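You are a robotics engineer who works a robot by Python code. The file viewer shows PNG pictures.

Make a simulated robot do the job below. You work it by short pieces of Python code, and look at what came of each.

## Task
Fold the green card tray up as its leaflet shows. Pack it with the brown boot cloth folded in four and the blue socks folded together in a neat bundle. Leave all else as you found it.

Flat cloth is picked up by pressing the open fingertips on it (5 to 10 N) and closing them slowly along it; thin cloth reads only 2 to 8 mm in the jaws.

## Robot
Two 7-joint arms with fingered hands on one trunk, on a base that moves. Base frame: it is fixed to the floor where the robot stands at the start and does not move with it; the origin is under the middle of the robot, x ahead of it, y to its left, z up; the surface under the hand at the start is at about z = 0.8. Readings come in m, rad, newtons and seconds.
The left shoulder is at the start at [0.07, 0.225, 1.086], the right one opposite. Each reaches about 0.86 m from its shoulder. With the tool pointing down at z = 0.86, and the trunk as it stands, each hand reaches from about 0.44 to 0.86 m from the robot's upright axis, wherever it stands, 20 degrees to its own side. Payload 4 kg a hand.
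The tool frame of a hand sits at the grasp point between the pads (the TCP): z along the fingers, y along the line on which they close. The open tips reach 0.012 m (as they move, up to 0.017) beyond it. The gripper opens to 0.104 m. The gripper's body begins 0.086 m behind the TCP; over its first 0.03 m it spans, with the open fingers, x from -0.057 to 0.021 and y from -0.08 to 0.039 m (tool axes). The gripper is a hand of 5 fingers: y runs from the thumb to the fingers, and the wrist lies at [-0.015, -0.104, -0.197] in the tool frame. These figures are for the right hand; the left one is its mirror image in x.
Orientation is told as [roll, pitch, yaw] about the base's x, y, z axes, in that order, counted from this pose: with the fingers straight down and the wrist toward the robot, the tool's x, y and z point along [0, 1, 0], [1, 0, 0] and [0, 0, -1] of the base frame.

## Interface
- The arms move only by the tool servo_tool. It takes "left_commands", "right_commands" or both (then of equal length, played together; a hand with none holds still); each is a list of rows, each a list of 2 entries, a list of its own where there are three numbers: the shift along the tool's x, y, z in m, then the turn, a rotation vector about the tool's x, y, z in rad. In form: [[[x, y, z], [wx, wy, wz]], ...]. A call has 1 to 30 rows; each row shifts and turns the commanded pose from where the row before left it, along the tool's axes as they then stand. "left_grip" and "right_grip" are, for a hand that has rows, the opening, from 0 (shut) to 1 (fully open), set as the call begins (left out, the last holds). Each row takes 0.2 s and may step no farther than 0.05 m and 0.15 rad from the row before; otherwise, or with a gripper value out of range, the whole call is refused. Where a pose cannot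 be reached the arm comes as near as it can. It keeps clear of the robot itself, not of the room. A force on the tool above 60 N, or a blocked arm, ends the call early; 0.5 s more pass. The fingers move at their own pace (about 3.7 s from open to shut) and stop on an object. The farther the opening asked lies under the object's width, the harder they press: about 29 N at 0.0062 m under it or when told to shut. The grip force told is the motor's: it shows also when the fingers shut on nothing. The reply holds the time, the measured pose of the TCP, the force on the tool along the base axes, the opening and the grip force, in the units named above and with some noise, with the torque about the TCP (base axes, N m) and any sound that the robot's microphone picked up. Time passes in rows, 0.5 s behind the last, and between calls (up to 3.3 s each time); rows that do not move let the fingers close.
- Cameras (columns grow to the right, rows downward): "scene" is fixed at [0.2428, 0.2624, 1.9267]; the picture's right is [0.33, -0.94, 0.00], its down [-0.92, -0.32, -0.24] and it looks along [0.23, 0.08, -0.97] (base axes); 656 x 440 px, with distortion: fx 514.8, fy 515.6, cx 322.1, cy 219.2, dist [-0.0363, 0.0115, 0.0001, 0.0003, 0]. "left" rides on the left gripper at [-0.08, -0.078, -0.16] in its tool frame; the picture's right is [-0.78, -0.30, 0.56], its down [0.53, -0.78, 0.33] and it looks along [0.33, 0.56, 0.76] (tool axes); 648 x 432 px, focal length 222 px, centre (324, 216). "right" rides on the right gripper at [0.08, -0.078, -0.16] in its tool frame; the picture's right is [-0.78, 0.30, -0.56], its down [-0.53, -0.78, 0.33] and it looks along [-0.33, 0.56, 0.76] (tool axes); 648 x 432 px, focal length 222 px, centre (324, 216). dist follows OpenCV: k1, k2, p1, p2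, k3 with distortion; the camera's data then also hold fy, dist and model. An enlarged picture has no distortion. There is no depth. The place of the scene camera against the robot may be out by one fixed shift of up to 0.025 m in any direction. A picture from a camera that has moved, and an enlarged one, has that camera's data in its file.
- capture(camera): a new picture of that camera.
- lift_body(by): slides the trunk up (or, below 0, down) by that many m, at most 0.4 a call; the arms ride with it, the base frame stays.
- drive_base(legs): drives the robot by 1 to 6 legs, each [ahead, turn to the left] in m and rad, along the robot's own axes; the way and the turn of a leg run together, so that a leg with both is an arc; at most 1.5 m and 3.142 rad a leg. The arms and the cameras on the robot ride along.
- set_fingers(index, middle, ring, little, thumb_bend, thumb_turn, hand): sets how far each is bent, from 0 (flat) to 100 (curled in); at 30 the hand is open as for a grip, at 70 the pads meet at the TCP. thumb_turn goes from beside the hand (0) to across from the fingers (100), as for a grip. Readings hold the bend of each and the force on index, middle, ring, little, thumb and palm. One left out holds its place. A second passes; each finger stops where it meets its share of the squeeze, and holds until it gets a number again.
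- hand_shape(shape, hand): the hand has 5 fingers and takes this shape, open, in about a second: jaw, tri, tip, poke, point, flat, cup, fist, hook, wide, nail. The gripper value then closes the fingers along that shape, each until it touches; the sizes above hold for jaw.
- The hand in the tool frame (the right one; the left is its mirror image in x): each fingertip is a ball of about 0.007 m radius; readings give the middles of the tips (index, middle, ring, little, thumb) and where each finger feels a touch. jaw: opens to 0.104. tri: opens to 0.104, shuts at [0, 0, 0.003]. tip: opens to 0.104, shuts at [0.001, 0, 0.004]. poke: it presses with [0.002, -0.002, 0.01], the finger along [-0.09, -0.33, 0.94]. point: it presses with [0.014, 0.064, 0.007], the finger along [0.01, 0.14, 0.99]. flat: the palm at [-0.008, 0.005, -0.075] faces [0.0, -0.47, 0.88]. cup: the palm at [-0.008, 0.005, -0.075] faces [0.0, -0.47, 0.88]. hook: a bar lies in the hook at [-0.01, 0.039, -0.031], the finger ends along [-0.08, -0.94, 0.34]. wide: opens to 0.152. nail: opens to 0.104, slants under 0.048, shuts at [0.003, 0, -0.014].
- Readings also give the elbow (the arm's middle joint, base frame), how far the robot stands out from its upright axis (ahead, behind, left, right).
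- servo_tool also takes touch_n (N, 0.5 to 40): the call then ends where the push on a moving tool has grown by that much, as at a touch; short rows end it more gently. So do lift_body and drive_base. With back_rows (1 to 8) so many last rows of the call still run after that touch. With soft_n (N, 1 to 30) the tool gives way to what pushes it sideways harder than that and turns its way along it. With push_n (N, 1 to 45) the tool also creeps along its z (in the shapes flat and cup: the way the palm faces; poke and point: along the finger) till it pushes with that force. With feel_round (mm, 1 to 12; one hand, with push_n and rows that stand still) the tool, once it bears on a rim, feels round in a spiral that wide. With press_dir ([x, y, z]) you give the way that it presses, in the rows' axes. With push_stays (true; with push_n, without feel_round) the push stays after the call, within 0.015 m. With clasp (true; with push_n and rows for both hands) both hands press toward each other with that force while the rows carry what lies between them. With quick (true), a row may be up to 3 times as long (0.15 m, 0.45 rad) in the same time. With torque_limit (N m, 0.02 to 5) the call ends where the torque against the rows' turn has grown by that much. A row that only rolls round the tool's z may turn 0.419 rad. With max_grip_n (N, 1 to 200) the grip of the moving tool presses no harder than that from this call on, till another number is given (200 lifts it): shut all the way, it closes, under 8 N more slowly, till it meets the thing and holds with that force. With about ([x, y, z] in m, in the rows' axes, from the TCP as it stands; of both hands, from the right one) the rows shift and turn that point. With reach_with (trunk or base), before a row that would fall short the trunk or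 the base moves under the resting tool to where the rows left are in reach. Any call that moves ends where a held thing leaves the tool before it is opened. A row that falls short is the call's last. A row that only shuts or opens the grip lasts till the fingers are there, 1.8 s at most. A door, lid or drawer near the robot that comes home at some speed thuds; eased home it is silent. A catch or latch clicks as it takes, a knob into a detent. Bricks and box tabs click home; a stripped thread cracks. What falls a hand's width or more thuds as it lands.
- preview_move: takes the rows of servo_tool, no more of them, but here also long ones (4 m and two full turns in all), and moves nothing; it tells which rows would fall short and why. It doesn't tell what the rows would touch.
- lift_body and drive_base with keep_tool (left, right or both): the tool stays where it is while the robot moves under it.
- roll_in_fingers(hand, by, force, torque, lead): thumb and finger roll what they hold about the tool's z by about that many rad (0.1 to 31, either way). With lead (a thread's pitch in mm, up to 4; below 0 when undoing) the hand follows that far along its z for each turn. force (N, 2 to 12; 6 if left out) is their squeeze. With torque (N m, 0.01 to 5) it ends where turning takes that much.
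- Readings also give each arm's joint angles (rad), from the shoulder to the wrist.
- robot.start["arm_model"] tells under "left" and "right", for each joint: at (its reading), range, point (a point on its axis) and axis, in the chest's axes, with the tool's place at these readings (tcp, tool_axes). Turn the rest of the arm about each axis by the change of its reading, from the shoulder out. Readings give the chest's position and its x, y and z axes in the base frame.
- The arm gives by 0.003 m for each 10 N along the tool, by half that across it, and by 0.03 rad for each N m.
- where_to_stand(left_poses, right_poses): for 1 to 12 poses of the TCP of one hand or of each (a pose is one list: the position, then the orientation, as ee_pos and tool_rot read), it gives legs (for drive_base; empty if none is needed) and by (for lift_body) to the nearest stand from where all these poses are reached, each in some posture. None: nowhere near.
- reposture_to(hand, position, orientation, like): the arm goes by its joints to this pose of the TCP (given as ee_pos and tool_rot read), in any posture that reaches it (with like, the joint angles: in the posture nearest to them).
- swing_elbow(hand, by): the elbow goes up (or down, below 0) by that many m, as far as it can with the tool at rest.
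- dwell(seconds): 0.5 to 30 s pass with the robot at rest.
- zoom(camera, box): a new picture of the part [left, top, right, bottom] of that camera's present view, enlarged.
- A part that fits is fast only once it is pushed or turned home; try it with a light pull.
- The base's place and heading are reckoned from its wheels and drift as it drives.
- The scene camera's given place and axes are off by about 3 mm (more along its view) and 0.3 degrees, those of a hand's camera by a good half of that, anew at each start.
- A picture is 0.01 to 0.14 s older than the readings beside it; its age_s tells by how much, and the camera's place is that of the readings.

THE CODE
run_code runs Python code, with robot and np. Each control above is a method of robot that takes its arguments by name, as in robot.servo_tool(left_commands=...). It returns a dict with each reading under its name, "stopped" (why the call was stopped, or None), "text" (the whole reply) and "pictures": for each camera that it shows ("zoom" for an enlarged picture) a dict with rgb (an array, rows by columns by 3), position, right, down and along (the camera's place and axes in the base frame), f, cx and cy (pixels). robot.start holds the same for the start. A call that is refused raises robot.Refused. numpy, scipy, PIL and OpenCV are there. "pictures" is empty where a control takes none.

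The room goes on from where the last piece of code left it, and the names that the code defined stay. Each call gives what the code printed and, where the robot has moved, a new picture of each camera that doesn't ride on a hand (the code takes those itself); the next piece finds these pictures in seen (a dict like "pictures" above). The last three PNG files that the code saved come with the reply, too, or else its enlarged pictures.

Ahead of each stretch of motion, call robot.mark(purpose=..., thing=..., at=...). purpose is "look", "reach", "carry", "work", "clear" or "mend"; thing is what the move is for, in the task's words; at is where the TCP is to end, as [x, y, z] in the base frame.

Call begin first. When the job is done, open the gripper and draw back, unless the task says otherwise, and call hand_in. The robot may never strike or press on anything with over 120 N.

Request:
begin()

```text
The code runs in /workdir/runs/start0.
clock: 0.0
left_ee_pos: [0.5256, 0.316, 0.9705]
left_tool_rot: [0.0, 0.0, 0.0]
left_wrist_force: [0.0, 0.0, 0.0]
left_wrist_torque: [0.0, 0.0, 0.0]
left_width: 0.1037
left_gripper_force: 0.1
left_shape: jaw
left_bend: [30.0, 30.0, 30.0, 30.0, 30.0, 97.0]
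left_finger forces: [0.0, 0.0, 0.0, 0.1, 0.0, 0.0]
left_fingertips: [[-0.0062, 0.0585, 0.0036], [0.0118, 0.0597, 0.0042], [0.0272, 0.0596, 0.0003], [0.0435, 0.0565, -0.0189], [-0.0003, -0.059, 0.0025]]
left_joint angles: [0.916, 0.986, -0.442, 2.016, 1.012, -1.707, 0.616]
left_elbow: [0.231, 0.496, 0.985]
right_ee_pos: [0.4967, -0.1106, 1.033]
right_tool_rot: [0.0, 0.002, 0.0]
right_wrist_force: [0.0, 0.0, 0.0]
right_wrist_torque: [0.0, 0.0, 0.0]
right_width: 0.1037
right_gripper_force: 0.1
right_shape: jaw
right_bend: [30.0, 30.0, 30.0, 30.0, 30.0, 97.0]
right_finger forces: [0.0, 0.0, 0.1, 0.0, 0.1, 0.1]
right_fingertips: [[0.0058, 0.0585, 0.0035], [-0.0109, 0.0589, 0.0035], [-0.0279, 0.0593, 0.0], [-0.0431, 0.0571, -0.0195], [0.0002, -0.059, 0.0023]]
right_joint angles: [1.794, 0.686, -1.34, 2.049, 1.264, -1.679, 1.309]
right_elbow: [0.33, -0.419, 1.15]
trunk travel left (down, up): [-0.581, 0.359]
robot x, y, heading: [0.0011, -0.001, 0.0]
stands out: [0.6, 0.27, 0.58, 0.49]
chest position: [0.0002, 0.0002, 1.086]
chest axes: [[1.0, 0.0, -0.0002], [0.0, 1.0, -0.0001], [0.0002, 0.0001, 1.0]]
at 0 s; pictures: scene
```

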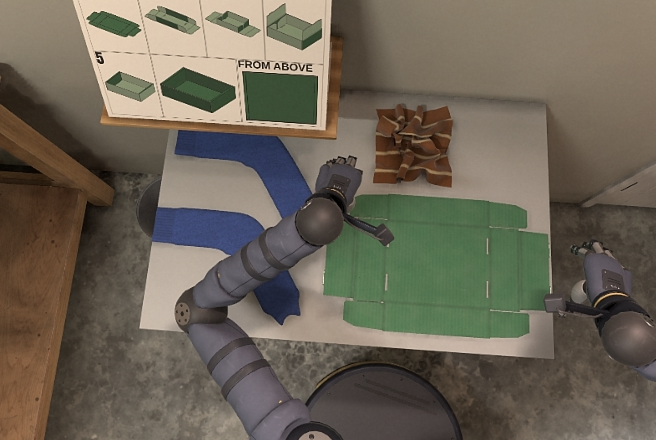

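```python
from PIL import Image
import os
def save(p,name):
    Image.fromarray(np.asarray(p['rgb']).astype(np.uint8)).save(name)
r=robot.zoom(camera='scene',box=[70,0,350,140]); save(r['pictures']['zoom'],'leaf.png')
print({k:v for k,v in r['pictures']['zoom'].items() if k!='rgb'}, r['pictures']['zoom']['rgb'].shape)
r=robot.zoom(camera='scene',box=[310,170,570,350]); save(r['pictures']['zoom'],'card.png')
r=robot.zoom(camera='scene',box=[350,90,480,200]); save(r['pictures']['zoom'],'cloth.png')
print(robot.start.keys())
print(robot.start['arm_model'])
print({k:v for k,v in robot.start['pictures']['scene'].items() if k!='rgb'})
```

```text
{'position': array([0.2428, 0.2624, 1.9267]), 'right': array([ 0.3289, -0.9444,  0.    ]), 'down': array([-0.9171, -0.3194, -0.2384]), 'along': array([ 0.2251,  0.0784, -0.9712]), 'f': 1190.0, 'cx': 591.0, 'cy': 534.4, 'age_s': 0.079} (444, 656, 3)
dict_keys(['stopped', 'text', 'clock', 'left_ee_pos', 'left_tool_rot', 'left_wrist_force', 'left_wrist_torque', 'left_width', 'left_gripper_force', 'left_shape', 'left_bend', 'left_finger forces', 'left_fingertips', 'left_joint angles', 'left_elbow', 'right_ee_pos', 'right_tool_rot', 'right_wrist_force', 'right_wrist_torque', 'right_width', 'right_gripper_force', 'right_shape', 'right_bend', 'right_finger forces', 'right_fingertips', 'right_joint angles', 'right_elbow', 'trunk travel left (down, up)', 'robot x, y, heading', 'stands out', 'chest position', 'chest axes', 'pictures', 'arm_model'])
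{'left': {'at': [0.91577, 0.98611, -0.44227, 2.01638, 1.01299, -1.70693, 0.61697], 'range': [[-1.15192, 2.96706], [-0.40143, 2.56563], [-2.56563, 2.56563], [0.03491, 2.51327], [-2.86234, 2.86234], [-2.00713, 2.00713], [-3.00197, 3.00197]], 'point': [[0.0698, 0.1549, 0.0001], [0.0698, 0.2249, 0.0001], [0.1132, 0.3075, -0.0332], [0.231, 0.4954, -0.1008], [0.3019, 0.4516, -0.0435], [0.4207, 0.3309, 0.082], [0.4538, 0.3309, 0.0381]], 'axis': [[0.0, -1.0, -0.0001], [0.6091, -0.0001, 0.7931], [-0.4378, -0.8339, 0.3361], [0.3371, -0.4988, -0.7985], [-0.5635, 0.5726, -0.5955], [-0.4616, -0.816, -0.3479], [-0.6024, 0.0004, 0.7982]], 'slides': [False, False, False, False, False, False, False], 'tcp': [0.5253, 0.3158, -0.1151], 'tool_axes': [[-0.0003, 1.0, -0.0007], [1.0, 0.0003, 0.0007], [0.0007, -0.0007, -1.0]]}, 'right': {'at': [1.79402, 0.68609, -1.34041, 2.04954, 1.26292, -1.67848, 1.30917], 'range': [[-1.15192, 2.96706], [-0.40143, 2.56563], [-2.56563, 2.56563], [0.03491, 2.51327], [-2.86234, 2.86234], [-2.00713, 2.00713], [-3.00197, 3.00197]], 'point': [[0.0698, -0.1551, 0.0001], [0.0698, -0.2251, 0.0001], [0.1445, -0.2878, 0.017], [0.3298, -0.4191, 0.0638], [0.3623, -0.3281, 0.094], [0.3921, -0.1257, 0.1446], [0.4252, -0.1257, 0.1006]], 'axis': [[0.0, -1.0, -0.0001], [0.2216, 0.0001, -0.9751], [0.7544, -0.6336, 0.1714], [-0.3568, -0.1767, 0.9173], [0.1415, 0.9604, 0.2401], [0.7719, -0.2589, 0.5807], [0.601, -0.0007, -0.7992]], 'slides': [False, False, False, False, False, False, False], 'tcp': [0.4964, -0.1108, -0.0528], 'tool_axes': [[0.0005, 1.0, -0.0005], [1.0, -0.0005, -0.001], [-0.001, -0.0005, -1.0]]}}
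{'position': array([0.2428, 0.2624, 1.9267]), 'right': array([ 0.3289, -0.9444,  0.    ]), 'down': array([-0.9171, -0.3194, -0.2384]), 'along': array([ 0.2251,  0.0784, -0.9712]), 'f': 514.8, 'cx': 322.1, 'cy': 219.2, 'fy': 515.6, 'dist': array([-0.0363,  0.0115,  0.0001,  0.0003,  0.    ]), 'model': 'radial', 'age_s': 0.079}
at 0 s; pictures: leaf.png, card.png, cloth.png
```

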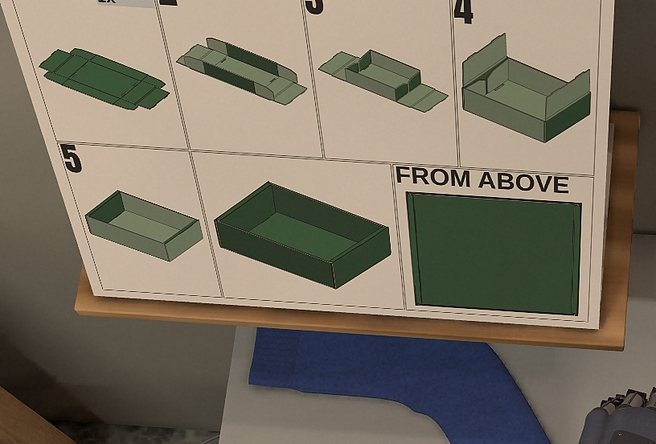

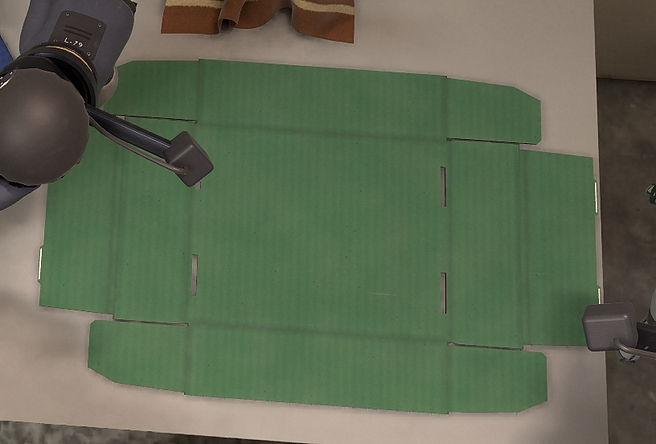

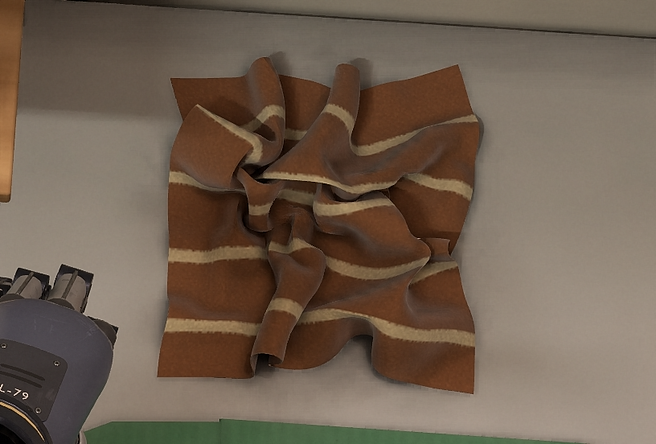

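```python
r=robot.capture(camera='left'); save(r['pictures']['left'],'l.png'); print({k:v for k,v in r['pictures']['left'].items() if k!='rgb'})
r=robot.capture(camera='right'); save(r['pictures']['right'],'r.png');print({k:v for k,v in r['pictures']['right'].items() if k!='rgb'})
r=robot.zoom(camera='scene',box=[75,0,215,70]); save(r['pictures']['zoom'],'leaf.png')
```

```text
{'position': array([0.449 , 0.237 , 1.1302]), 'right': array([-0.2965, -0.775 , -0.5581]), 'down': array([-0.7767,  0.5357, -0.3311]), 'along': array([ 0.5556,  0.3354, -0.7608]), 'f': 221.9, 'cx': 324.0, 'cy': 216.0, 'age_s': 0.047}
{'position': array([ 0.419 , -0.0312,  1.1934]), 'right': array([ 0.2962, -0.7778,  0.5543]), 'down': array([-0.7782, -0.5331, -0.3321]), 'along': array([ 0.5537, -0.333 , -0.7632]), 'f': 221.9, 'cx': 324.0, 'cy': 216.0, 'age_s': 0.039}
at 0 s; pictures: l.png, r.png, leaf.png
```

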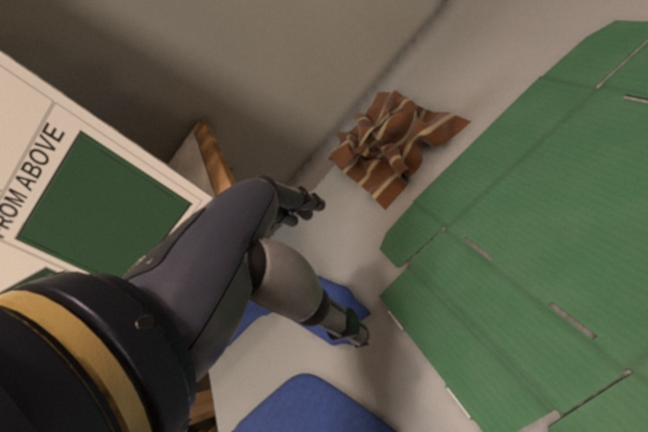

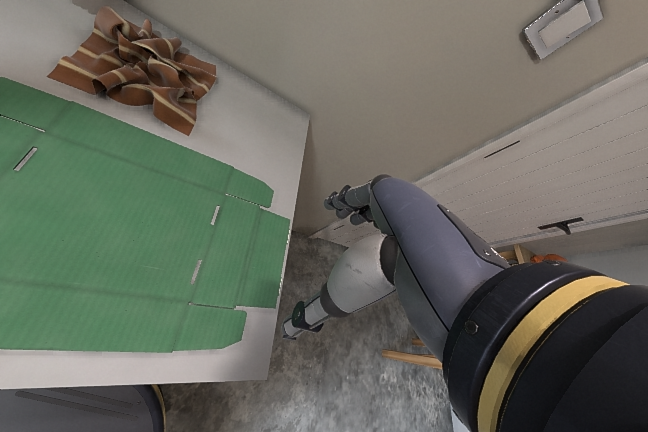

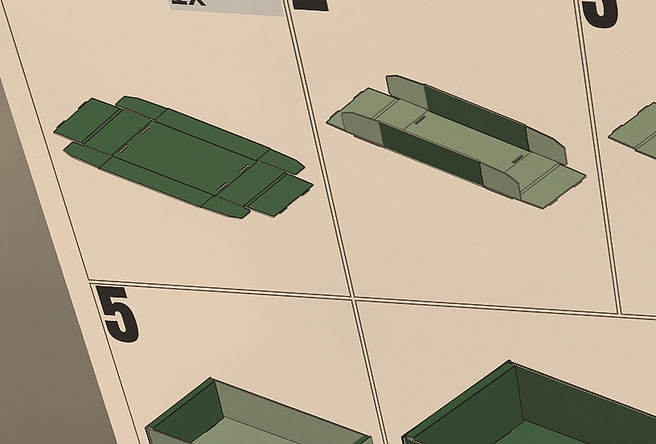

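```python
import cv2
from scipy.spatial.transform import Rotation as Rot
np.set_printoptions(precision=4,suppress=True,linewidth=150)
def ray(p,u,v):
    fx=p['f']; fy=p.get('fy',fx)
    if 'dist' in p and p['dist'] is not None:
        K=np.array([[fx,0,p['cx']],[0,fy,p['cy']],[0,0,1.]])
        x,y=cv2.undistortPoints(np.array([[[u,v]]],float),K,np.array(p['dist'],float))[0,0]
    else:
        x=(u-p['cx'])/fx; y=(v-p['cy'])/fy
    d=np.array(p['along'])+x*np.array(p['right'])+y*np.array(p['down'])
    return np.array(p['position'],float),d/np.linalg.norm(d)
def onz(p,u,v,z):
    o,d=ray(p,u,v); return o+d*(z-o[2])/d[2]
def proj(p,X):
    X=np.atleast_2d(np.array(X,float))-np.array(p['position'])
    x=X@np.array(p['right']); y=X@np.array(p['down']); z=X@np.array(p['along'])
    x=x/z;y=y/z
    if 'dist' in p and p['dist'] is not None:
        k1,k2,p1,p2,k3=p['dist']; r2=x*x+y*y; f=1+k1*r2+k2*r2*r2+k3*r2**3
        x,y=x*f+2*p1*x*y+p2*(r2+2*x*x), y*f+p1*(r2+2*y*y)+2*p2*x*y
    return np.stack([p['f']*x+p['cx'],p.get('fy',p['f'])*y+p['cy']],1)
def tri(obs):
    A=np.zeros((3,3));b=np.zeros(3)
    rs=[ray(*o) for o in obs]
    for o,d in rs:
        M=np.eye(3)-np.outer(d,d);A+=M;b+=M@o
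    X=np.linalg.solve(A,b)
    return X,[float(np.linalg.norm(np.cross(X-o,d))) for o,d in rs]
def zoom(cam,box,name=None):
    p=robot.zoom(camera=cam,box=list(box))['pictures']['zoom']
    if name: save(p,name)
    return p
def cap(cam,name=None):
    p=robot.capture(camera=cam)['pictures'][cam]
    if name: save(p,name)
    return p
ZL=zoom('left',[360,0,648,220],'zl.png')
ZL2=zoom('left',[360,220,648,432],'zl2.png')
ZR=zoom('right',[0,60,320,380],'zr.png')
```

```text
at 0 s; pictures: zl.png, zl2.png, zr.png
```

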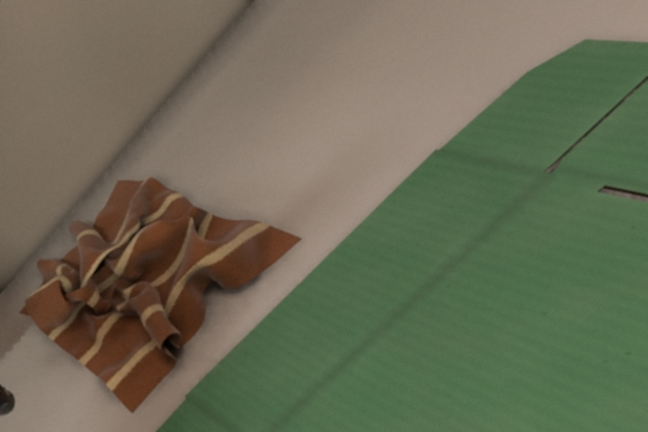

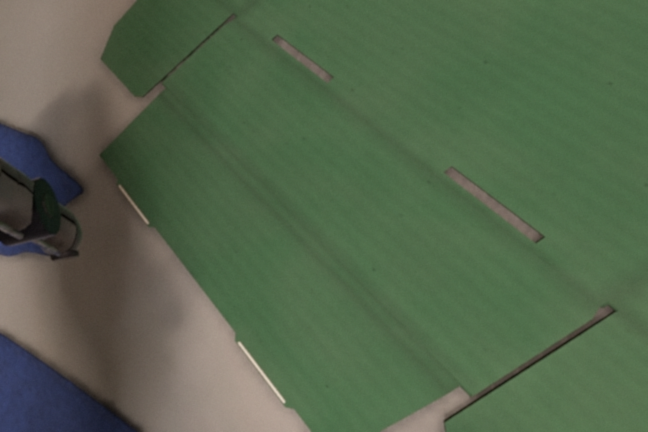

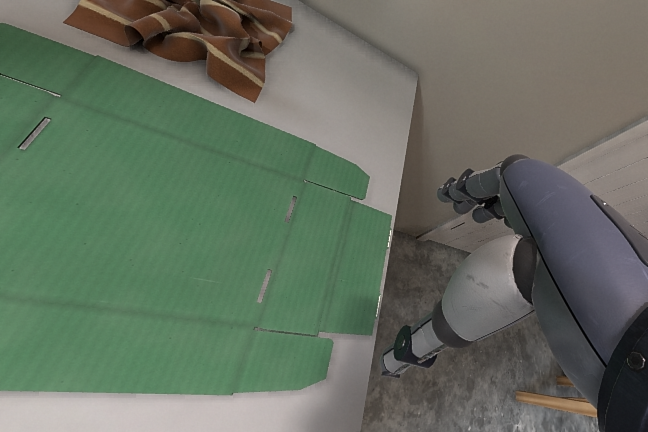

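```python
ZS=zoom('scene',[310,170,570,350],'card.png')
ZC=zoom('scene',[350,90,480,200])
# cloth near-right corner, near-left corner, card notch far-left, notch far right, slit ends
pts={
 'cloth NR':[(ZL,301,239),(ZR,254,102),(ZC,473,394)],
 'cloth NL':[(ZL,133,413),(ZR,63,23),(ZC,157,377)],
 'notch FL':[(ZL,187,395),(ZR,98,55),(ZS,199,59)],
 'notch FR':[(ZL,438,150),(ZR,314,143),(ZS,446,75)],
 'slit FR':[(ZL,548,172),(ZR,304,180),(ZS,447,138)],
 'slit FL':[(ZL2,236,16),(ZR,61,96),(ZS,197,121)],
}
for k,o in pts.items():
    X,e=tri(o[:2]); Xs=onz(o[2][0],o[2][1],o[2][2],X[2]); X3,e3=tri(o)
    print(k,X,np.round(e,4),'scene on z',Xs,'diff',X-Xs,'all3',X3,np.round(e3,4))
```

```text
cloth NR [0.6781 0.1024 0.8026] [0.0011 0.0011] scene on z [0.6705 0.0985 0.8026] diff [ 0.0076  0.0039 -0.    ] all3 [0.673  0.1013 0.8069] [0.0031 0.003  0.0044]
cloth NL [0.6299 0.2758 0.7991] [0.0009 0.0009] scene on z [0.6223 0.2713 0.7991] diff [0.0076 0.0045 0.    ] all3 [0.6245 0.2725 0.805 ] [0.0027 0.0033 0.0041]
notch FL [0.6168 0.2329 0.8026] [0.0015 0.0015] scene on z [0.6092 0.23   0.8026] diff [0.0076 0.0029 0.    ] all3 [0.6124 0.231  0.8067] [0.0021 0.0039 0.0044]
notch FR [0.672  0.0139 0.8084] [0.0017 0.0017] scene on z [0.6676 0.0104 0.8084] diff [0.0045 0.0035 0.    ] all3 [0.6694 0.0131 0.8103] [0.0022 0.0029 0.0034]
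slit FR [ 0.6169 -0.0042  0.8045] [0.0017 0.0017] scene on z [ 0.6113 -0.0067  0.8045] diff [ 0.0056  0.0024 -0.    ] all3 [ 0.6144 -0.0047  0.8058] [0.0017 0.0033 0.0038]
slit FL [0.5579 0.2183 0.8009] [0.0021 0.0021] scene on z [0.5524 0.2139 0.8009] diff [ 0.0055  0.0044 -0.    ] all3 [0.5549 0.2161 0.8044] [0.0025 0.0038 0.004 ]
at 0 s; pictures: card.png
```

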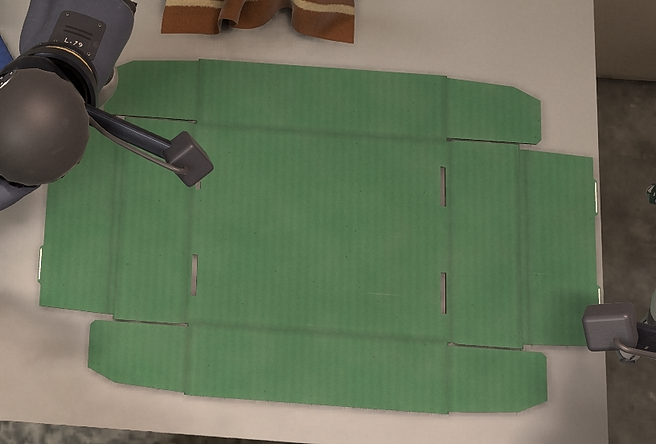

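```python
SH=np.array([0.0065,0.0037,0.0])
def fixs(p):
    q=dict(p); q['position']=np.array(p['position'])+SH; return q
def szoom(box,name=None): return fixs(zoom('scene',box,name))
def scap(name=None): return fixs(cap('scene',name))
ZSf=fixs(ZS)
P={}
for k,(u,v) in dict(FL=(199,59),FR=(446,75),NL=(184,395),NR=(449,414),sFL=(197,121),sFR=(447,138),sNL=(188,324),sNR=(449,343),
   eFR=(593,157),eNL=(40,305),mFR=(520,144),mNR=(523,348),mNL=(114,319),earFR=(541,142),earNR=(547,353),earNL=(90,322),
   slotR1a=(443,167),slotR1b=(443,207),slotR2a=(443,272),slotR2b=(443,313),slotL2a=(195,255),slotL2b=(194,295),tabR1a=(596,181),tabR1b=(596,213),tabL2a=(41,248),tabL2b=(39,281)).items():
    P[k]=onz(ZSf,u,v,0.803)
c=(P['sFL']+P['sFR']+P['sNL']+P['sNR'])/4
u=(P['sFR']-P['sFL']+P['sNR']-P['sNL']+P['FR']-P['FL']+P['NR']-P['NL']);u/=np.linalg.norm(u)
v=np.array([-u[1],u[0],0])
print(c,u,v,np.degrees(np.arctan2(v[1],v[0])))
for k in P: print(k,P[k], 'uv mm',np.round([(P[k]-c)@u*1000,(P[k]-c)@v*1000],1))
C0=c.copy();U0=u.copy();V0=v.copy()
from PIL import ImageDraw
def ortho(p,ur,vr,z=0.803,res=0.001,name='o.png',grid=0.05,C=None,U=None,V=None):
    C=C0 if C is None else C;U=U0 if U is None else U;V=V0 if V is None else V
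    us=np.arange(ur[0],ur[1],res);vs=np.arange(vr[1],vr[0],-res)
    uu,vv=np.meshgrid(us,vs)
    X=C[None]+uu.reshape(-1,1)*U+vv.reshape(-1,1)*V; X[:,2]=z
    px=proj(p,X).astype(np.float32).reshape(len(vs),len(us),2)
    im=cv2.remap(np.asarray(p['rgb']).astype(np.uint8),px[...,0],px[...,1],cv2.INTER_CUBIC)
    I=Image.fromarray(im);d=ImageDraw.Draw(I,'RGBA')
    if grid:
        for g in np.arange(np.ceil(ur[0]/grid)*grid,ur[1],grid):
            x=(g-ur[0])/res; d.line([(x,0),(x,I.size[1])],fill=(255,255,0,70)); d.text((x+2,2),'%d'%round(g*1000),fill=(255,255,0,255))
        for g in np.arange(np.ceil(vr[0]/grid)*grid,vr[1],grid):
            y=(vr[1]-g)/res; d.line([(0,y),(I.size[0],y)],fill=(255,255,0,70)); d.text((2,y+2),'%d'%round(g*1000),fill=(255,255,0,255))
    if name: I.save(name)
    return I
Z=szoom([120,70,580,380],'z.png')
ortho(Z,(-0.75,0.35),(-0.25,0.45),res=0.001)
```

```text
[0.4988 0.0829 0.803 ] [ 0.2621 -0.965   0.    ] [0.965  0.2621 0.    ] 15.193028213790468
FL [0.6156 0.2337 0.803 ] uv mm [-114.9  152.2]
FR [0.6761 0.0129 0.803 ] uv mm [114.1 152.8]
NL [0.3197 0.1545 0.803 ] uv mm [-116. -154.]
NR [ 0.3801 -0.0679  0.803 ] uv mm [ 114.4 -154.1]
sFL [0.5583 0.2177 0.803 ] uv mm [-114.4   92.7]
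sFR [ 0.6183 -0.0033  0.803 ] uv mm [114.6  92.7]
sNL [0.3794 0.1697 0.803 ] uv mm [-115.1  -92.5]
sNR [ 0.4392 -0.0523  0.803 ] uv mm [114.9 -93. ]
eFR [ 0.6449 -0.1337  0.803 ] uv mm [247.3  84.2]
eNL [0.3521 0.2987 0.803 ] uv mm [-246.7  -85. ]
mFR [ 0.6348 -0.0678  0.803 ] uv mm [181.1  91.7]
mNR [ 0.4564 -0.1149  0.803 ] uv mm [179.8 -92.8]
mNL [0.362  0.2329 0.803 ] uv mm [-180.5  -92.7]
earFR [ 0.6429 -0.0855  0.803 ] uv mm [200.3  95. ]
earNR [ 0.4591 -0.1359  0.803 ] uv mm [200.8 -95.7]
earNL [0.3526 0.2521 0.803 ] uv mm [-201.6  -96.8]
slotR1a [ 0.5908 -0.0068  0.803 ] uv mm [110.7  65.3]
slotR1b [ 0.5551 -0.0163  0.803 ] uv mm [110.5  28.3]
slotR2a [ 0.4981 -0.0313  0.803 ] uv mm [110.1 -30.6]
slotR2b [ 0.4629 -0.0406  0.803 ] uv mm [109.8 -67.1]
slotL2a [0.4398 0.1823 0.803 ] uv mm [-111.3  -30.9]
slotL2b [0.4055 0.1724 0.803 ] uv mm [-110.8  -66.6]
tabR1a [ 0.6239 -0.1414  0.803 ] uv mm [249.2  62. ]
tabR1b [ 0.5952 -0.1481  0.803 ] uv mm [248.2  32.4]
tabL2a [0.4004 0.3146 0.803 ] uv mm [-249.3  -34.2]
tabL2b [0.3719 0.3065 0.803 ] uv mm [-249.1  -63.8]
at 0 s; pictures: z.png, o.png
```

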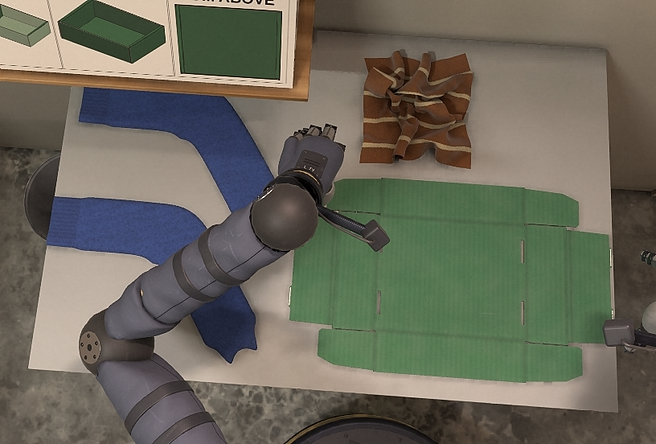

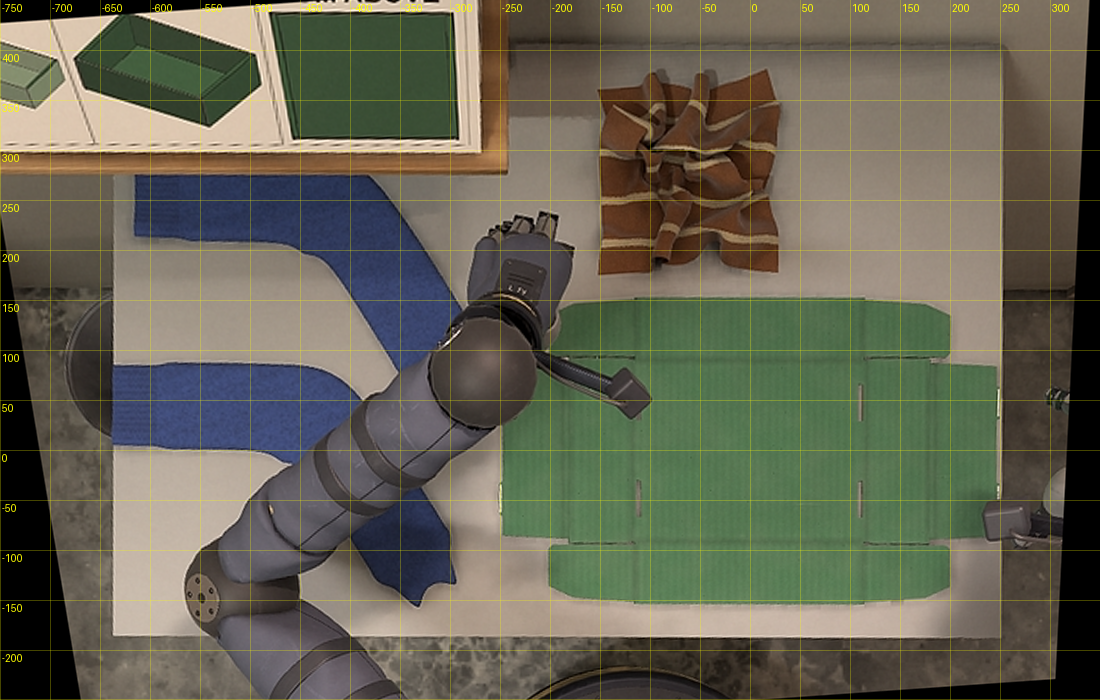

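```python
a=zoom('right',[260,280,350,350],'a.png')
b=zoom('right',[305,165,413,237],'b.png')
c_=zoom('right',[190,150,310,260],'c.png')
```

```text
at 0 s; pictures: a.png, b.png, c.png
```

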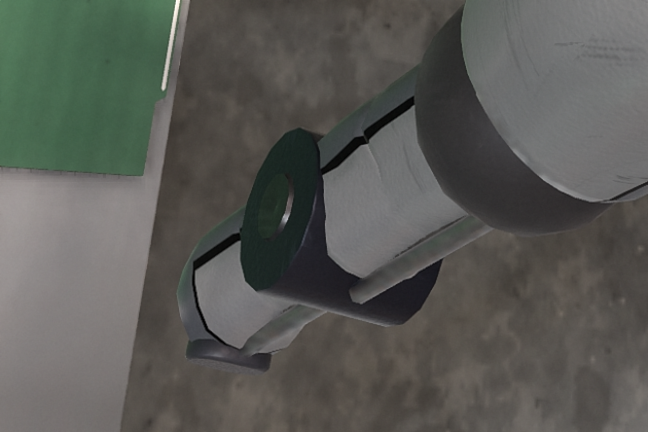

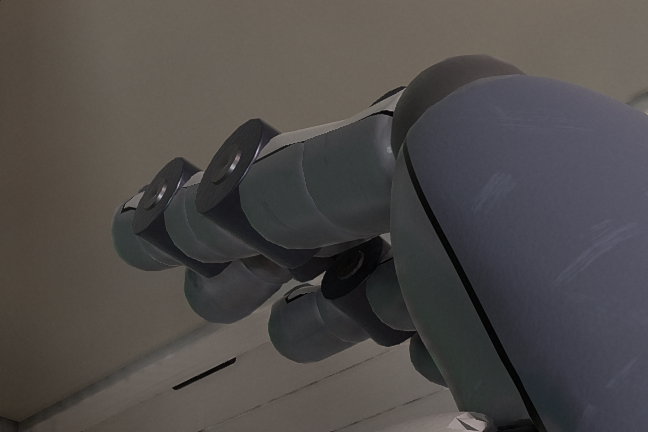

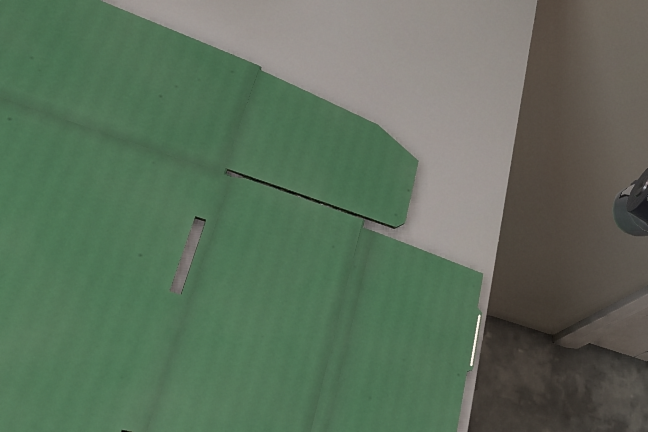

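```python
a=zoom('left',[420,360,528,432],'a.png')
b=zoom('left',[310,290,418,362],'b.png')
c_=zoom('left',[0,40,260,300],'c.png')
```

```text
at 0 s; pictures: a.png, b.png, c.png
```

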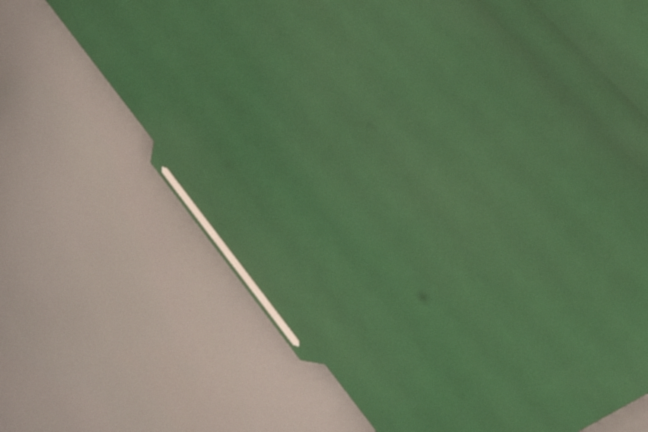

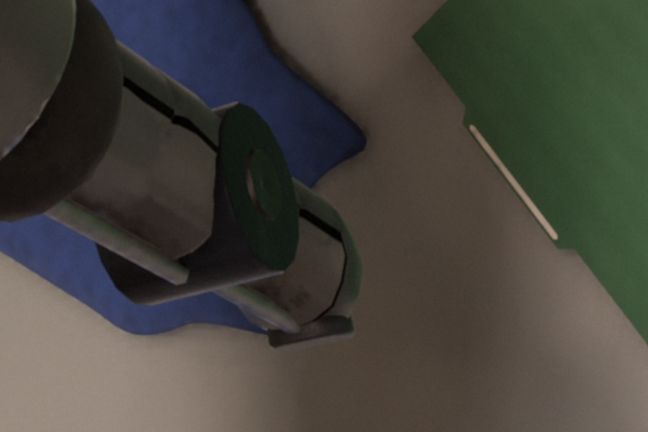

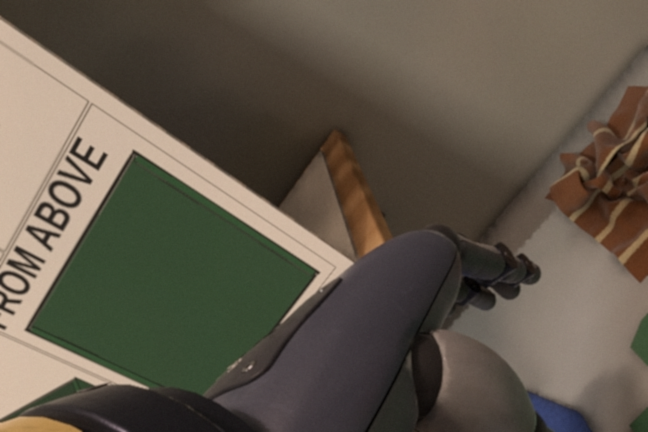

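```python
S0=fixs(robot.start['pictures']['scene'])
ZLF=szoom([70,0,350,140],'leaf.png')
def uvz(X):
    X=np.array(X,float); d=X-C0
    return np.array([d@U0,d@V0,X[2]])
def W(u,v,z): 
    X=C0+u*U0+v*V0; X[2]=z; return X
for k,o in {'BR':[(c_,319,272),(ZLF,577,314)],'TR':[(c_,135,151),(ZLF,581,203)],'TL':[(c_,27,330),(ZLF,407,192)],'shelf back':[(c_,337,131),(ZLF,639,113)]}.items():
    X,e=tri(o);print(k,X,uvz(X),e)
for z in (0.95,1.0,1.05):
    print(z,uvz(onz(ZLF,624,349,z)),uvz(onz(ZLF,75,313,z)),uvz(onz(ZLF,639,113,z)))
```

```text
BR [0.6237 0.409  1.038 ] [-0.2819  0.206   1.038 ] [0.0006172158174380419, 0.0006172158174381044]
TR [0.6719 0.4215 1.1258] [-0.2814  0.2558  1.1258] [0.0003803656792481674, 0.0003803656792479867]
TL [0.6375 0.547  1.1259] [-0.4115  0.2554  1.1259] [0.0005527970662747276, 0.000552797066274838]
shelf back [0.8253 0.4232 1.0195] [-0.2428  0.4043  1.0195] [0.00021615513981583325, 0.0002161551398158354]
0.95 [-0.2417  0.2157  0.95  ] [-0.7289  0.2158  0.95  ] [-0.2427  0.4501  0.95  ]
1.0 [-0.2417  0.1948  1.    ] [-0.7039  0.1949  1.    ] [-0.2426  0.4172  1.    ]
1.05 [-0.2418  0.1739  1.05  ] [-0.679  0.174  1.05 ] [-0.2426  0.3842  1.05  ]
at 0 s; pictures: leaf.png
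```

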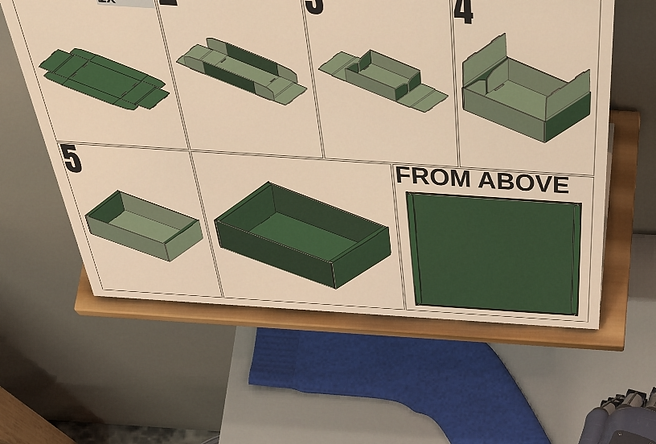

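```python
from scipy.optimize import least_squares
AM=robot.start['arm_model']
R0=np.array([[0,1,0],[1,0,0],[0,0,-1.]]).T
def rpy2R(r): return Rot.from_euler('xyz',r).as_matrix()@R0
def R2rpy(R): return Rot.from_matrix(R@R0.T).as_euler('xyz')
def fk(h,q):
    m=AM[h]; R=np.eye(3);t=np.zeros(3);pts=[]
    for i in range(7):
        p=np.array(m['point'][i]);a=np.array(m['axis'][i]);a=a/np.linalg.norm(a)
        pts.append(R@p+t)
        Ri=Rot.from_rotvec(a*(q[i]-m['at'][i])).as_matrix()
        t=t+R@(p-Ri@p);R=R@Ri
    return R@np.array(m['tcp'])+t, R@np.array(m['tool_axes']).T, np.array(pts)
def ik(h,p,R,q0,w=0.003):
    rg=np.array(AM[h]['range']);q0=np.clip(q0,rg[:,0]+0.03,rg[:,1]-0.03)
    def f(q):
        a,b,_=fk(h,q)
        return np.r_[a-p,0.3*Rot.from_matrix(b@R.T).as_rotvec(),w*(q-q0)]
    s=least_squares(f,q0,bounds=(rg[:,0]+0.02,rg[:,1]-0.02),max_nfev=60)
    e=f(s.x);return s.x,np.linalg.norm(e[:3]),np.linalg.norm(e[3:6])/0.3
TH=np.arctan2(V0[1],V0[0])
# tool orientation in table terms: psi yaw (0: y along +v, + to the left), pitch (+: fingers point forward/up, wrist lower), roll about tool y (+: tip swings to tool +x)
def TR(psi,pitch=0,roll=0):
    R=Rot.from_euler('z',TH+np.radians(psi)).as_matrix()@R0
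    return R@Rot.from_rotvec([-np.radians(pitch),0,0]).as_matrix()@Rot.from_rotvec([0,np.radians(roll),0]).as_matrix()
print(TR(0,30)[:,2],TR(0,0,20)[:,2])
def chk(h,uvzp,R,stand,q0=None):
    su,sv,sh,cz=stand
    Rb=Rot.from_euler('z',TH+np.radians(sh)).as_matrix();o=W(su,sv,cz)
    q0=np.array(AM['left']['at']) if q0 is None else q0
    q,e,er=ik(h,Rb.T@(W(*uvzp)-o),Rb.T@R,q0)
    return q,e,er,uvz(o+Rb@fk(h,q)[2][3])
for stand in [(0,-0.55,0,1.086),(0,-0.6,0,1.086),(0,-0.55,0,1.2),(0,-0.5,0,1.2),(-0.05,-0.503,-15.2,1.086),(-0.05,-0.503,-15.2,1.2)]:
    print(stand)
    for h,p,R in [('right',(0.06,0.14,0.81),TR(0)),('right',(0.06,0.11,0.83),TR(0,-35)),('right',(0.06,-0.14,0.81),TR(0)),('right',(0.06,-0.12,0.83),TR(0,30)),('right',(0.23,0,0.81),TR(90)),('right',(0.1,0,0.83),TR(90)),('right',(0.2,0,0.83),TR(90,30)),('left',(-0.08,0,0.815),TR(-90)),('left',(-0.08,0,0.815),TR(-45)),('left',(-0.23,0,0.815),TR(-90))]:
        q,e,er,el=chk(h,p,R,stand); print('  ',h,p,np.round(q,2),round(e,3),round(er,3),np.round(el,2))
```

```text
[ 0.4825  0.131  -0.866 ] [-0.0896  0.3301 -0.9397]
(0, -0.55, 0, 1.086)
   right (0.06, 0.14, 0.81) [ 1.05  0.2  -0.92  1.25  0.45 -1.37  0.76] 0.0 0.0 [ 0.28 -0.19  0.93]
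   right (0.06, 0.11, 0.83) [ 1.38 -0.11 -0.81  0.38  0.76 -1.62  0.38] 0.0 0.001 [ 0.18 -0.16  1.04]
   right (0.06, -0.14, 0.81) [ 0.7   0.42 -1.04  2.33  0.27 -1.97  1.18] 0.0 0.0 [ 0.34 -0.28  0.86]
   right (0.06, -0.12, 0.83) [ 0.52  0.48 -1.24  2.41 -0.47 -1.74  1.16] 0.0 0.0 [ 0.36 -0.32  0.83]
   right (0.23, 0, 0.81) [ 0.81  0.62 -0.48  1.41  1.45 -1.69 -1.11] 0.0 0.0 [ 0.41 -0.27  0.91]
   right (0.1, 0, 0.83) [ 0.9   0.43 -0.64  1.48  1.36 -1.6  -0.85] 0.0 0.0 [ 0.35 -0.23  0.91]
   right (0.2, 0, 0.83) [ 0.66  0.46 -0.12  1.27  1.66 -1.73 -1.27] 0.0 0.0 [ 0.37 -0.28  0.86]
   left (-0.08, 0, 0.815) [ 0.89  0.4  -0.67  1.47  1.34 -1.56 -0.85] 0.0 0.0 [-0.34 -0.23  0.9 ]
   left (-0.08, 0, 0.815) [ 0.83  0.54 -0.8   1.81  0.92 -1.33  0.11] 0.0 0.0 [-0.38 -0.26  0.9 ]
   left (-0.23, 0, 0.815) [ 0.81  0.62 -0.48  1.42  1.45 -1.69 -1.1 ] 0.0 0.0 [-0.41 -0.27  0.91]
(0, -0.6, 0, 1.086)
   right (0.06, 0.14, 0.81) [ 1.15  0.1  -0.91  0.93  0.48 -1.23  0.65] 0.0 0.0 [ 0.24 -0.22  0.96]
   right (0.06, 0.11, 0.83) [ 1.47 -0.18 -0.8   0.13  0.76 -1.47  0.28] 0.028 0.07 [ 0.15 -0.21  1.07]
   right (0.06, -0.14, 0.81) [ 0.75  0.42 -0.99  2.18  0.33 -1.86  1.12] 0.0 0.0 [ 0.34 -0.31  0.87]
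   right (0.06, -0.12, 0.83) [ 0.57  0.48 -1.14  2.29 -0.36 -1.62  1.14] 0.0 0.0 [ 0.36 -0.36  0.84]
   right (0.23, 0, 0.81) [ 0.95  0.51 -0.52  1.13  1.39 -1.7  -1.24] 0.0 0.0 [ 0.38 -0.28  0.93]
   right (0.1, 0, 0.83) [ 1.    0.33 -0.63  1.21  1.33 -1.61 -0.99] 0.0 0.0 [ 0.32 -0.26  0.93]
   right (0.2, 0, 0.83) [ 0.84  0.4  -0.17  0.97  1.6  -1.75 -1.4 ] 0.0 0.0 [ 0.35 -0.29  0.9 ]
   left (-0.08, 0, 0.815) [ 0.99  0.3  -0.66  1.2   1.31 -1.57 -0.99] 0.0 0.0 [-0.31 -0.26  0.92]
   left (-0.08, 0, 0.815) [ 0.9   0.46 -0.79  1.59  0.95 -1.3  -0.01] 0.0 0.0 [-0.36 -0.28  0.91]
   left (-0.23, 0, 0.815) [ 0.95  0.51 -0.51  1.14  1.39 -1.71 -1.23] 0.0 0.0 [-0.38 -0.28  0.93]
(0, -0.55, 0, 1.2)
   right (0.06, 0.14, 0.81) [ 0.91  0.16 -0.95  1.07  0.34 -1.13  0.77] 0.0 0.0 [ 0.26 -0.21  1.01]
   right (0.06, 0.11, 0.83) [ 1.28 -0.18 -0.79  0.14  0.71 -1.34  0.29] 0.008 0.018 [ 0.15 -0.17  1.12]
   right (0.06, -0.14, 0.81) [ 0.44  0.47 -1.1   2.15  0.02 -1.64  1.16] 0.0 0.0 [ 0.36 -0.34  0.93]
   right (0.06, -0.12, 0.83) [ 0.33  0.53 -1.29  2.15 -0.68 -1.44  1.36] 0.0 0.0 [ 0.38 -0.38  0.92]
   right (0.23, 0, 0.81) [ 0.68  0.57 -0.54  1.25  1.38 -1.51 -1.32] 0.0 0.0 [ 0.4  -0.29  0.99]
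   right (0.1, 0, 0.83) [ 0.75  0.41 -0.7   1.35  1.3  -1.42 -1.04] 0.0 0.0 [ 0.35 -0.26  0.99]
   right (0.2, 0, 0.83) [ 0.59  0.41 -0.16  1.01  1.6  -1.66 -1.58] 0.0 0.0 [ 0.35 -0.29  0.96]
   left (-0.08, 0, 0.815) [ 0.75  0.37 -0.73  1.32  1.27 -1.38 -1.04] 0.0 0.0 [-0.33 -0.26  0.98]
   left (-0.08, 0, 0.815) [ 0.67  0.52 -0.88  1.66  0.82 -1.08  0.02] 0.0 0.0 [-0.38 -0.29  0.98]
   left (-0.23, 0, 0.815) [ 0.68  0.58 -0.53  1.26  1.38 -1.52 -1.31] 0.0 0.0 [-0.4  -0.29  0.99]
(0, -0.5, 0, 1.2)
   right (0.06, 0.14, 0.81) [ 0.81  0.25 -0.96  1.34  0.29 -1.25  0.86] 0.0 0.0 [ 0.29 -0.19  0.98]
   right (0.06, 0.11, 0.83) [ 1.07  0.05 -0.88  0.8   0.75 -1.59  0.55] 0.0 0.0 [ 0.22 -0.13  1.05]
   right (0.06, -0.14, 0.81) [ 0.36  0.49 -1.17  2.27 -0.08 -1.71  1.21] 0.0 0.0 [ 0.37 -0.32  0.92]
   right (0.06, -0.12, 0.83) [ 0.28  0.55 -1.4   2.23 -0.79 -1.54  1.39] 0.0 0.0 [ 0.38 -0.35  0.92]
   right (0.23, 0, 0.81) [ 0.53  0.68 -0.52  1.49  1.42 -1.47 -1.22] 0.0 0.0 [ 0.42 -0.28  0.98]
   right (0.1, 0, 0.83) [ 0.65  0.51 -0.72  1.59  1.3  -1.39 -0.92] 0.0 0.0 [ 0.38 -0.24  0.98]
   right (0.2, 0, 0.83) [ 0.41  0.46 -0.11  1.28  1.64 -1.64 -1.49] 0.0 0.0 [ 0.37 -0.29  0.94]
   left (-0.08, 0, 0.815) [ 0.65  0.47 -0.76  1.55  1.27 -1.35 -0.92] 0.0 0.0 [-0.36 -0.24  0.97]
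   left (-0.08, 0, 0.815) [ 0.59  0.6  -0.9   1.85  0.75 -1.1   0.14] 0.0 0.0 [-0.4  -0.26  0.97]
   left (-0.23, 0, 0.815) [ 0.54  0.68 -0.51  1.5   1.42 -1.48 -1.21] 0.0 0.0 [-0.43 -0.28  0.98]
(-0.05, -0.503, -15.2, 1.086)
   right (0.06, 0.14, 0.81) [ 1.06  0.02 -0.99  1.22  0.47 -1.34  0.67] 0.0 0.0 [ 0.25 -0.21  0.93]
   right (0.06, 0.11, 0.83) [ 1.43 -0.36 -0.81  0.22  0.74 -1.56  0.25] 0.001 0.004 [ 0.14 -0.17  1.06]
   right (0.06, -0.14, 0.81) [ 0.71  0.35 -1.12  2.35  0.3  -1.9   1.06] 0.0 0.0 [ 0.33 -0.32  0.85]
   right (0.06, -0.12, 0.83) [ 0.46  0.45 -1.25  2.45 -0.43 -1.56  1.02] 0.0 0.0 [ 0.34 -0.39  0.82]
   right (0.23, 0, 0.81) [ 0.93  0.41 -0.61  1.28  1.41 -1.75 -1.23] 0.0 0.0 [ 0.37 -0.28  0.91]
   right (0.1, 0, 0.83) [ 0.95  0.24 -0.73  1.41  1.36 -1.66 -0.96] 0.0 0.0 [ 0.32 -0.25  0.91]
   right (0.2, 0, 0.83) [ 0.81  0.29 -0.27  1.11  1.63 -1.82 -1.37] 0.0 0.0 [ 0.33 -0.28  0.88]
   left (-0.08, 0, 0.815) [ 0.65  0.74 -0.56  1.91  1.36 -1.44 -0.55] 0.0 0.0 [-0.41 -0.16  0.9 ]
   left (-0.08, 0, 0.815) [ 0.62  0.83 -0.69  2.18  0.83 -1.37  0.44] 0.0 0.0 [-0.44 -0.17  0.91]
   left (-0.23, 0, 0.815) [ 0.29  0.92 -0.08  1.89  1.54 -1.58 -0.87] 0.0 0.0 [-0.48 -0.23  0.9 ]
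(-0.05, -0.503, -15.2, 1.2)
   right (0.06, 0.14, 0.81) [ 0.91 -0.01 -1.03  1.04  0.36 -1.09  0.67] 0.0 0.0 [ 0.23 -0.23  1.01]
   right (0.06, 0.11, 0.83) [ 1.27 -0.38 -0.83  0.14  0.68 -1.33  0.22] 0.011 0.028 [ 0.13 -0.18  1.12]
   right (0.06, -0.14, 0.81) [ 0.44  0.42 -1.18  2.17  0.04 -1.56  1.  ] 0.0 0.0 [ 0.34 -0.39  0.92]
   right (0.06, -0.12, 0.83) [ 0.26  0.51 -1.28  2.18 -0.67 -1.22  1.21] 0.0 0.0 [ 0.35 -0.45  0.91]
   right (0.23, 0, 0.81) [ 0.8   0.37 -0.66  1.11  1.34 -1.58 -1.44] 0.0 0.0 [ 0.35 -0.3   1.  ]
   right (0.1, 0, 0.83) [ 0.81  0.23 -0.79  1.27  1.28 -1.49 -1.15] 0.0 0.0 [ 0.31 -0.27  0.99]
   right (0.2, 0, 0.83) [ 0.76  0.24 -0.31  0.82  1.53 -1.75 -1.69] 0.0 0.001 [ 0.32 -0.29  0.98]
   left (-0.08, 0, 0.815) [ 0.49  0.72 -0.66  1.76  1.28 -1.21 -0.73] 0.0 0.0 [-0.41 -0.19  0.98]
   left (-0.08, 0, 0.815) [ 0.43  0.8  -0.8   2.02  0.63 -1.08  0.4 ] 0.0 0.0 [-0.44 -0.21  0.99]
   left (-0.23, 0, 0.815) [ 0.17  0.9  -0.24  1.74  1.48 -1.32 -1.07] 0.0 0.0 [-0.48 -0.26  1.  ]
at 0 s; pictures: none, as the robot has not moved
```

```python
from scipy.spatial.transform import Slerp
ST={'r':robot.start}
def upd(r):
    ST['r']=r; return r
def pose(h):
    r=ST['r']; return np.array(r[h+'_ee_pos'],float), rpy2R(r[h+'_tool_rot'])
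def tips(h):
    p,R=pose(h); return np.array([uvz(p+R@np.array(t)) for t in ST['r'][h+'_fingertips']])
def F_uv(h):
    f=np.array(ST['r'][h+'_wrist_force']); return np.array([f@U0,f@V0,f[2]])
def rep(hs=('left','right'),t=False):
    r=ST['r']; print('t',r['clock'],'stopped',r['stopped'])
    for l in r['text'].split('\n'):
        if not (l.startswith(('left_','right_','clock','trunk travel','robot x','stands out','chest'))): print('   |',l)
    for h in hs:
        p,R=pose(h)
        print(' ',h,'uvz',uvz(p),'rot',r[h+'_tool_rot'],'F',np.round(F_uv(h),1),'w',r[h+'_width'],'gf',r[h+'_gripper_force'],'ff',r[h+'_finger forces'],'elb',np.round(uvz(r[h+'_elbow']),2))
        if t: print('    tips',np.round(tips(h),4).tolist())
def rows_from(p,R,poses):
    rows=[]
    for p1,R1 in poses:
        rows.append([(R.T@(p1-p)).tolist(),Rot.from_matrix(R.T@R1).as_rotvec().tolist()]);p,R=p1,R1
    return rows
def dense(p,R,wps,blend=0.0):
    # piecewise-linear path, corners rounded by blend (m)
    Ps=[p]+[np.array(w[0],float) for w in wps];Rs=[R]+[w[1] for w in wps]
    pp=[];rr=[];ss=[0]
    for i in range(len(wps)):
        a=Rot.from_matrix(Rs[i].T@Rs[i+1]).as_rotvec()
        L=max(np.linalg.norm(Ps[i+1]-Ps[i]),np.linalg.norm(a)*0.25)
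        n=max(1,int(np.ceil(L/0.001)))
        for k in range(n):
            pp.append(Ps[i]+(Ps[i+1]-Ps[i])*k/n); rr.append(Rs[i]@Rot.from_rotvec(a*k/n).as_matrix())
    pp.append(Ps[-1]);rr.append(Rs[-1]);pp=np.array(pp)
    if blend>0:
        m=int(blend/0.001);q=pp.copy()
        for i in range(len(pp)):
            k=min(m,i,len(pp)-1-i); q[i]=pp[i-k:i+k+1].mean(0)
        pp=q
    return pp,rr
def resample(pp,rr,n,ease=True):
    N=len(pp)-1;out=[]
    w=np.ones(n)
    if ease and n>=5: w[0]=0.55;w[-1]=0.45;w[-2]=0.85
    s=np.cumsum(w)/w.sum()
    for x in s*N:
        i=min(int(x),max(N-1,0));f=x-i;j=min(i+1,N)
        a=Rot.from_matrix(rr[i].T@rr[j]).as_rotvec()
        out.append((pp[i]*(1-f)+pp[j]*f, rr[i]@Rot.from_rotvec(a*f).as_matrix()))
    return out
def plan(L=None,R=None,step=0.03,blend=0.02,n=None,hold=0):
    D={}
    for h,w in (('left',L),('right',R)):
        if w is not None: D[h]=dense(*pose(h),w,blend)
    if n is None:
        n=max(1,max(int(np.ceil((len(d[0])-1)*0.001/step)) for d in D.values()))
        if n>=4:n+=1
    while True:
        out={h:rows_from(*pose(h),resample(*d,n)) for h,d in D.items()}
        if all(np.linalg.norm(r[0])<0.049 and np.linalg.norm(r[1])<0.148 for v in out.values() for r in v): break
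        n+=1
    return {h+'_commands':v+[[[0,0,0],[0,0,0]]]*hold for h,v in out.items()}
def run(cmds,**kw):
    n=len(next(iter(cmds.values())))
    for i in range(0,n,30):
        r=upd(robot.servo_tool(**{k:v[i:i+30] for k,v in cmds.items()},**kw))
        if r['stopped']: break
    return r
def go(L=None,R=None,step=0.03,blend=0.02,n=None,hold=0,**kw):
    return run(plan(L,R,step,blend,n,hold),**kw)
def prev(L=None,R=None,step=0.03,blend=0.02):
    c=plan(L,R,step,blend); n=len(next(iter(c.values())))
    if n>30: c=plan(L,R,step,blend,n=30) if False else {k:v[:30] for k,v in c.items()}
    print(n,'rows:',robot.preview_move(**c)['text'])
def mark(p,t,at): robot.mark(purpose=p,thing=t,at=[float(x) for x in at])
mark('reach','green card tray',W(0.06,0.15,0.83))
r=upd(robot.hand_shape(shape='nail',hand='right'))
print(r['text'])
a=zoom('right',[250,150,460,370],'a.png')
```

```text
clock: 0.9
left_ee_pos: [0.5256, 0.316, 0.9706]
left_tool_rot: [-0.002, 0.0, 0.0]
left_wrist_force: [-0.1, 0.0, 0.0]
left_wrist_torque: [-0.01, -0.01, 0.0]
left_width: 0.1037
left_gripper_force: 0.1
left_shape: jaw
left_bend: [30.0, 30.0, 30.0, 30.0, 30.0, 97.0]
left_finger forces: [0.1, 0.1, 0.0, 0.0, 0.0, 0.0]
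left_fingertips: [[-0.0062, 0.0585, 0.0036], [0.0118, 0.0597, 0.0042], [0.0272, 0.0596, 0.0003], [0.0435, 0.0565, -0.0189], [-0.0003, -0.059, 0.0025]]
left_joint angles: [0.916, 0.986, -0.442, 2.016, 1.012, -1.707, 0.616]
left_elbow: [0.231, 0.496, 0.985]
right_ee_pos: [0.4967, -0.1107, 1.0331]
right_tool_rot: [0.0, 0.002, 0.0]
right_wrist_force: [0.0, 0.0, 0.0]
right_wrist_torque: [0.0, 0.01, 0.0]
right_width: 0.103
right_gripper_force: 0.0
right_shape: nail
right_bend: [31.0, 90.0, 92.0, 92.0, 30.0, 97.0]
right_finger forces: [0.0, 0.1, 0.0, 0.1, 0.1, 0.0]
right_fingertips: [[0.0015, 0.0587, 0.0033], [-0.0093, -0.0045, -0.0423], [-0.0246, -0.0083, -0.0494], [-0.0374, -0.0084, -0.0553], [0.0002, -0.059, 0.0023]]
right_joint angles: [1.794, 0.686, -1.34, 2.049, 1.264, -1.679, 1.309]
right_elbow: [0.33, -0.419, 1.15]
trunk travel left (down, up): [-0.581, 0.359]
robot x, y, heading: [0.0011, -0.001, 0.0]
stands out: [0.6, 0.27, 0.58, 0.49]
chest position: [0.0002, 0.0002, 1.086]
chest axes: [[1.0, 0.0, -0.0001], [0.0, 1.0, -0.0001], [0.0001, 0.0001, 1.0]]
at 1 s; pictures: scene, a.png
```

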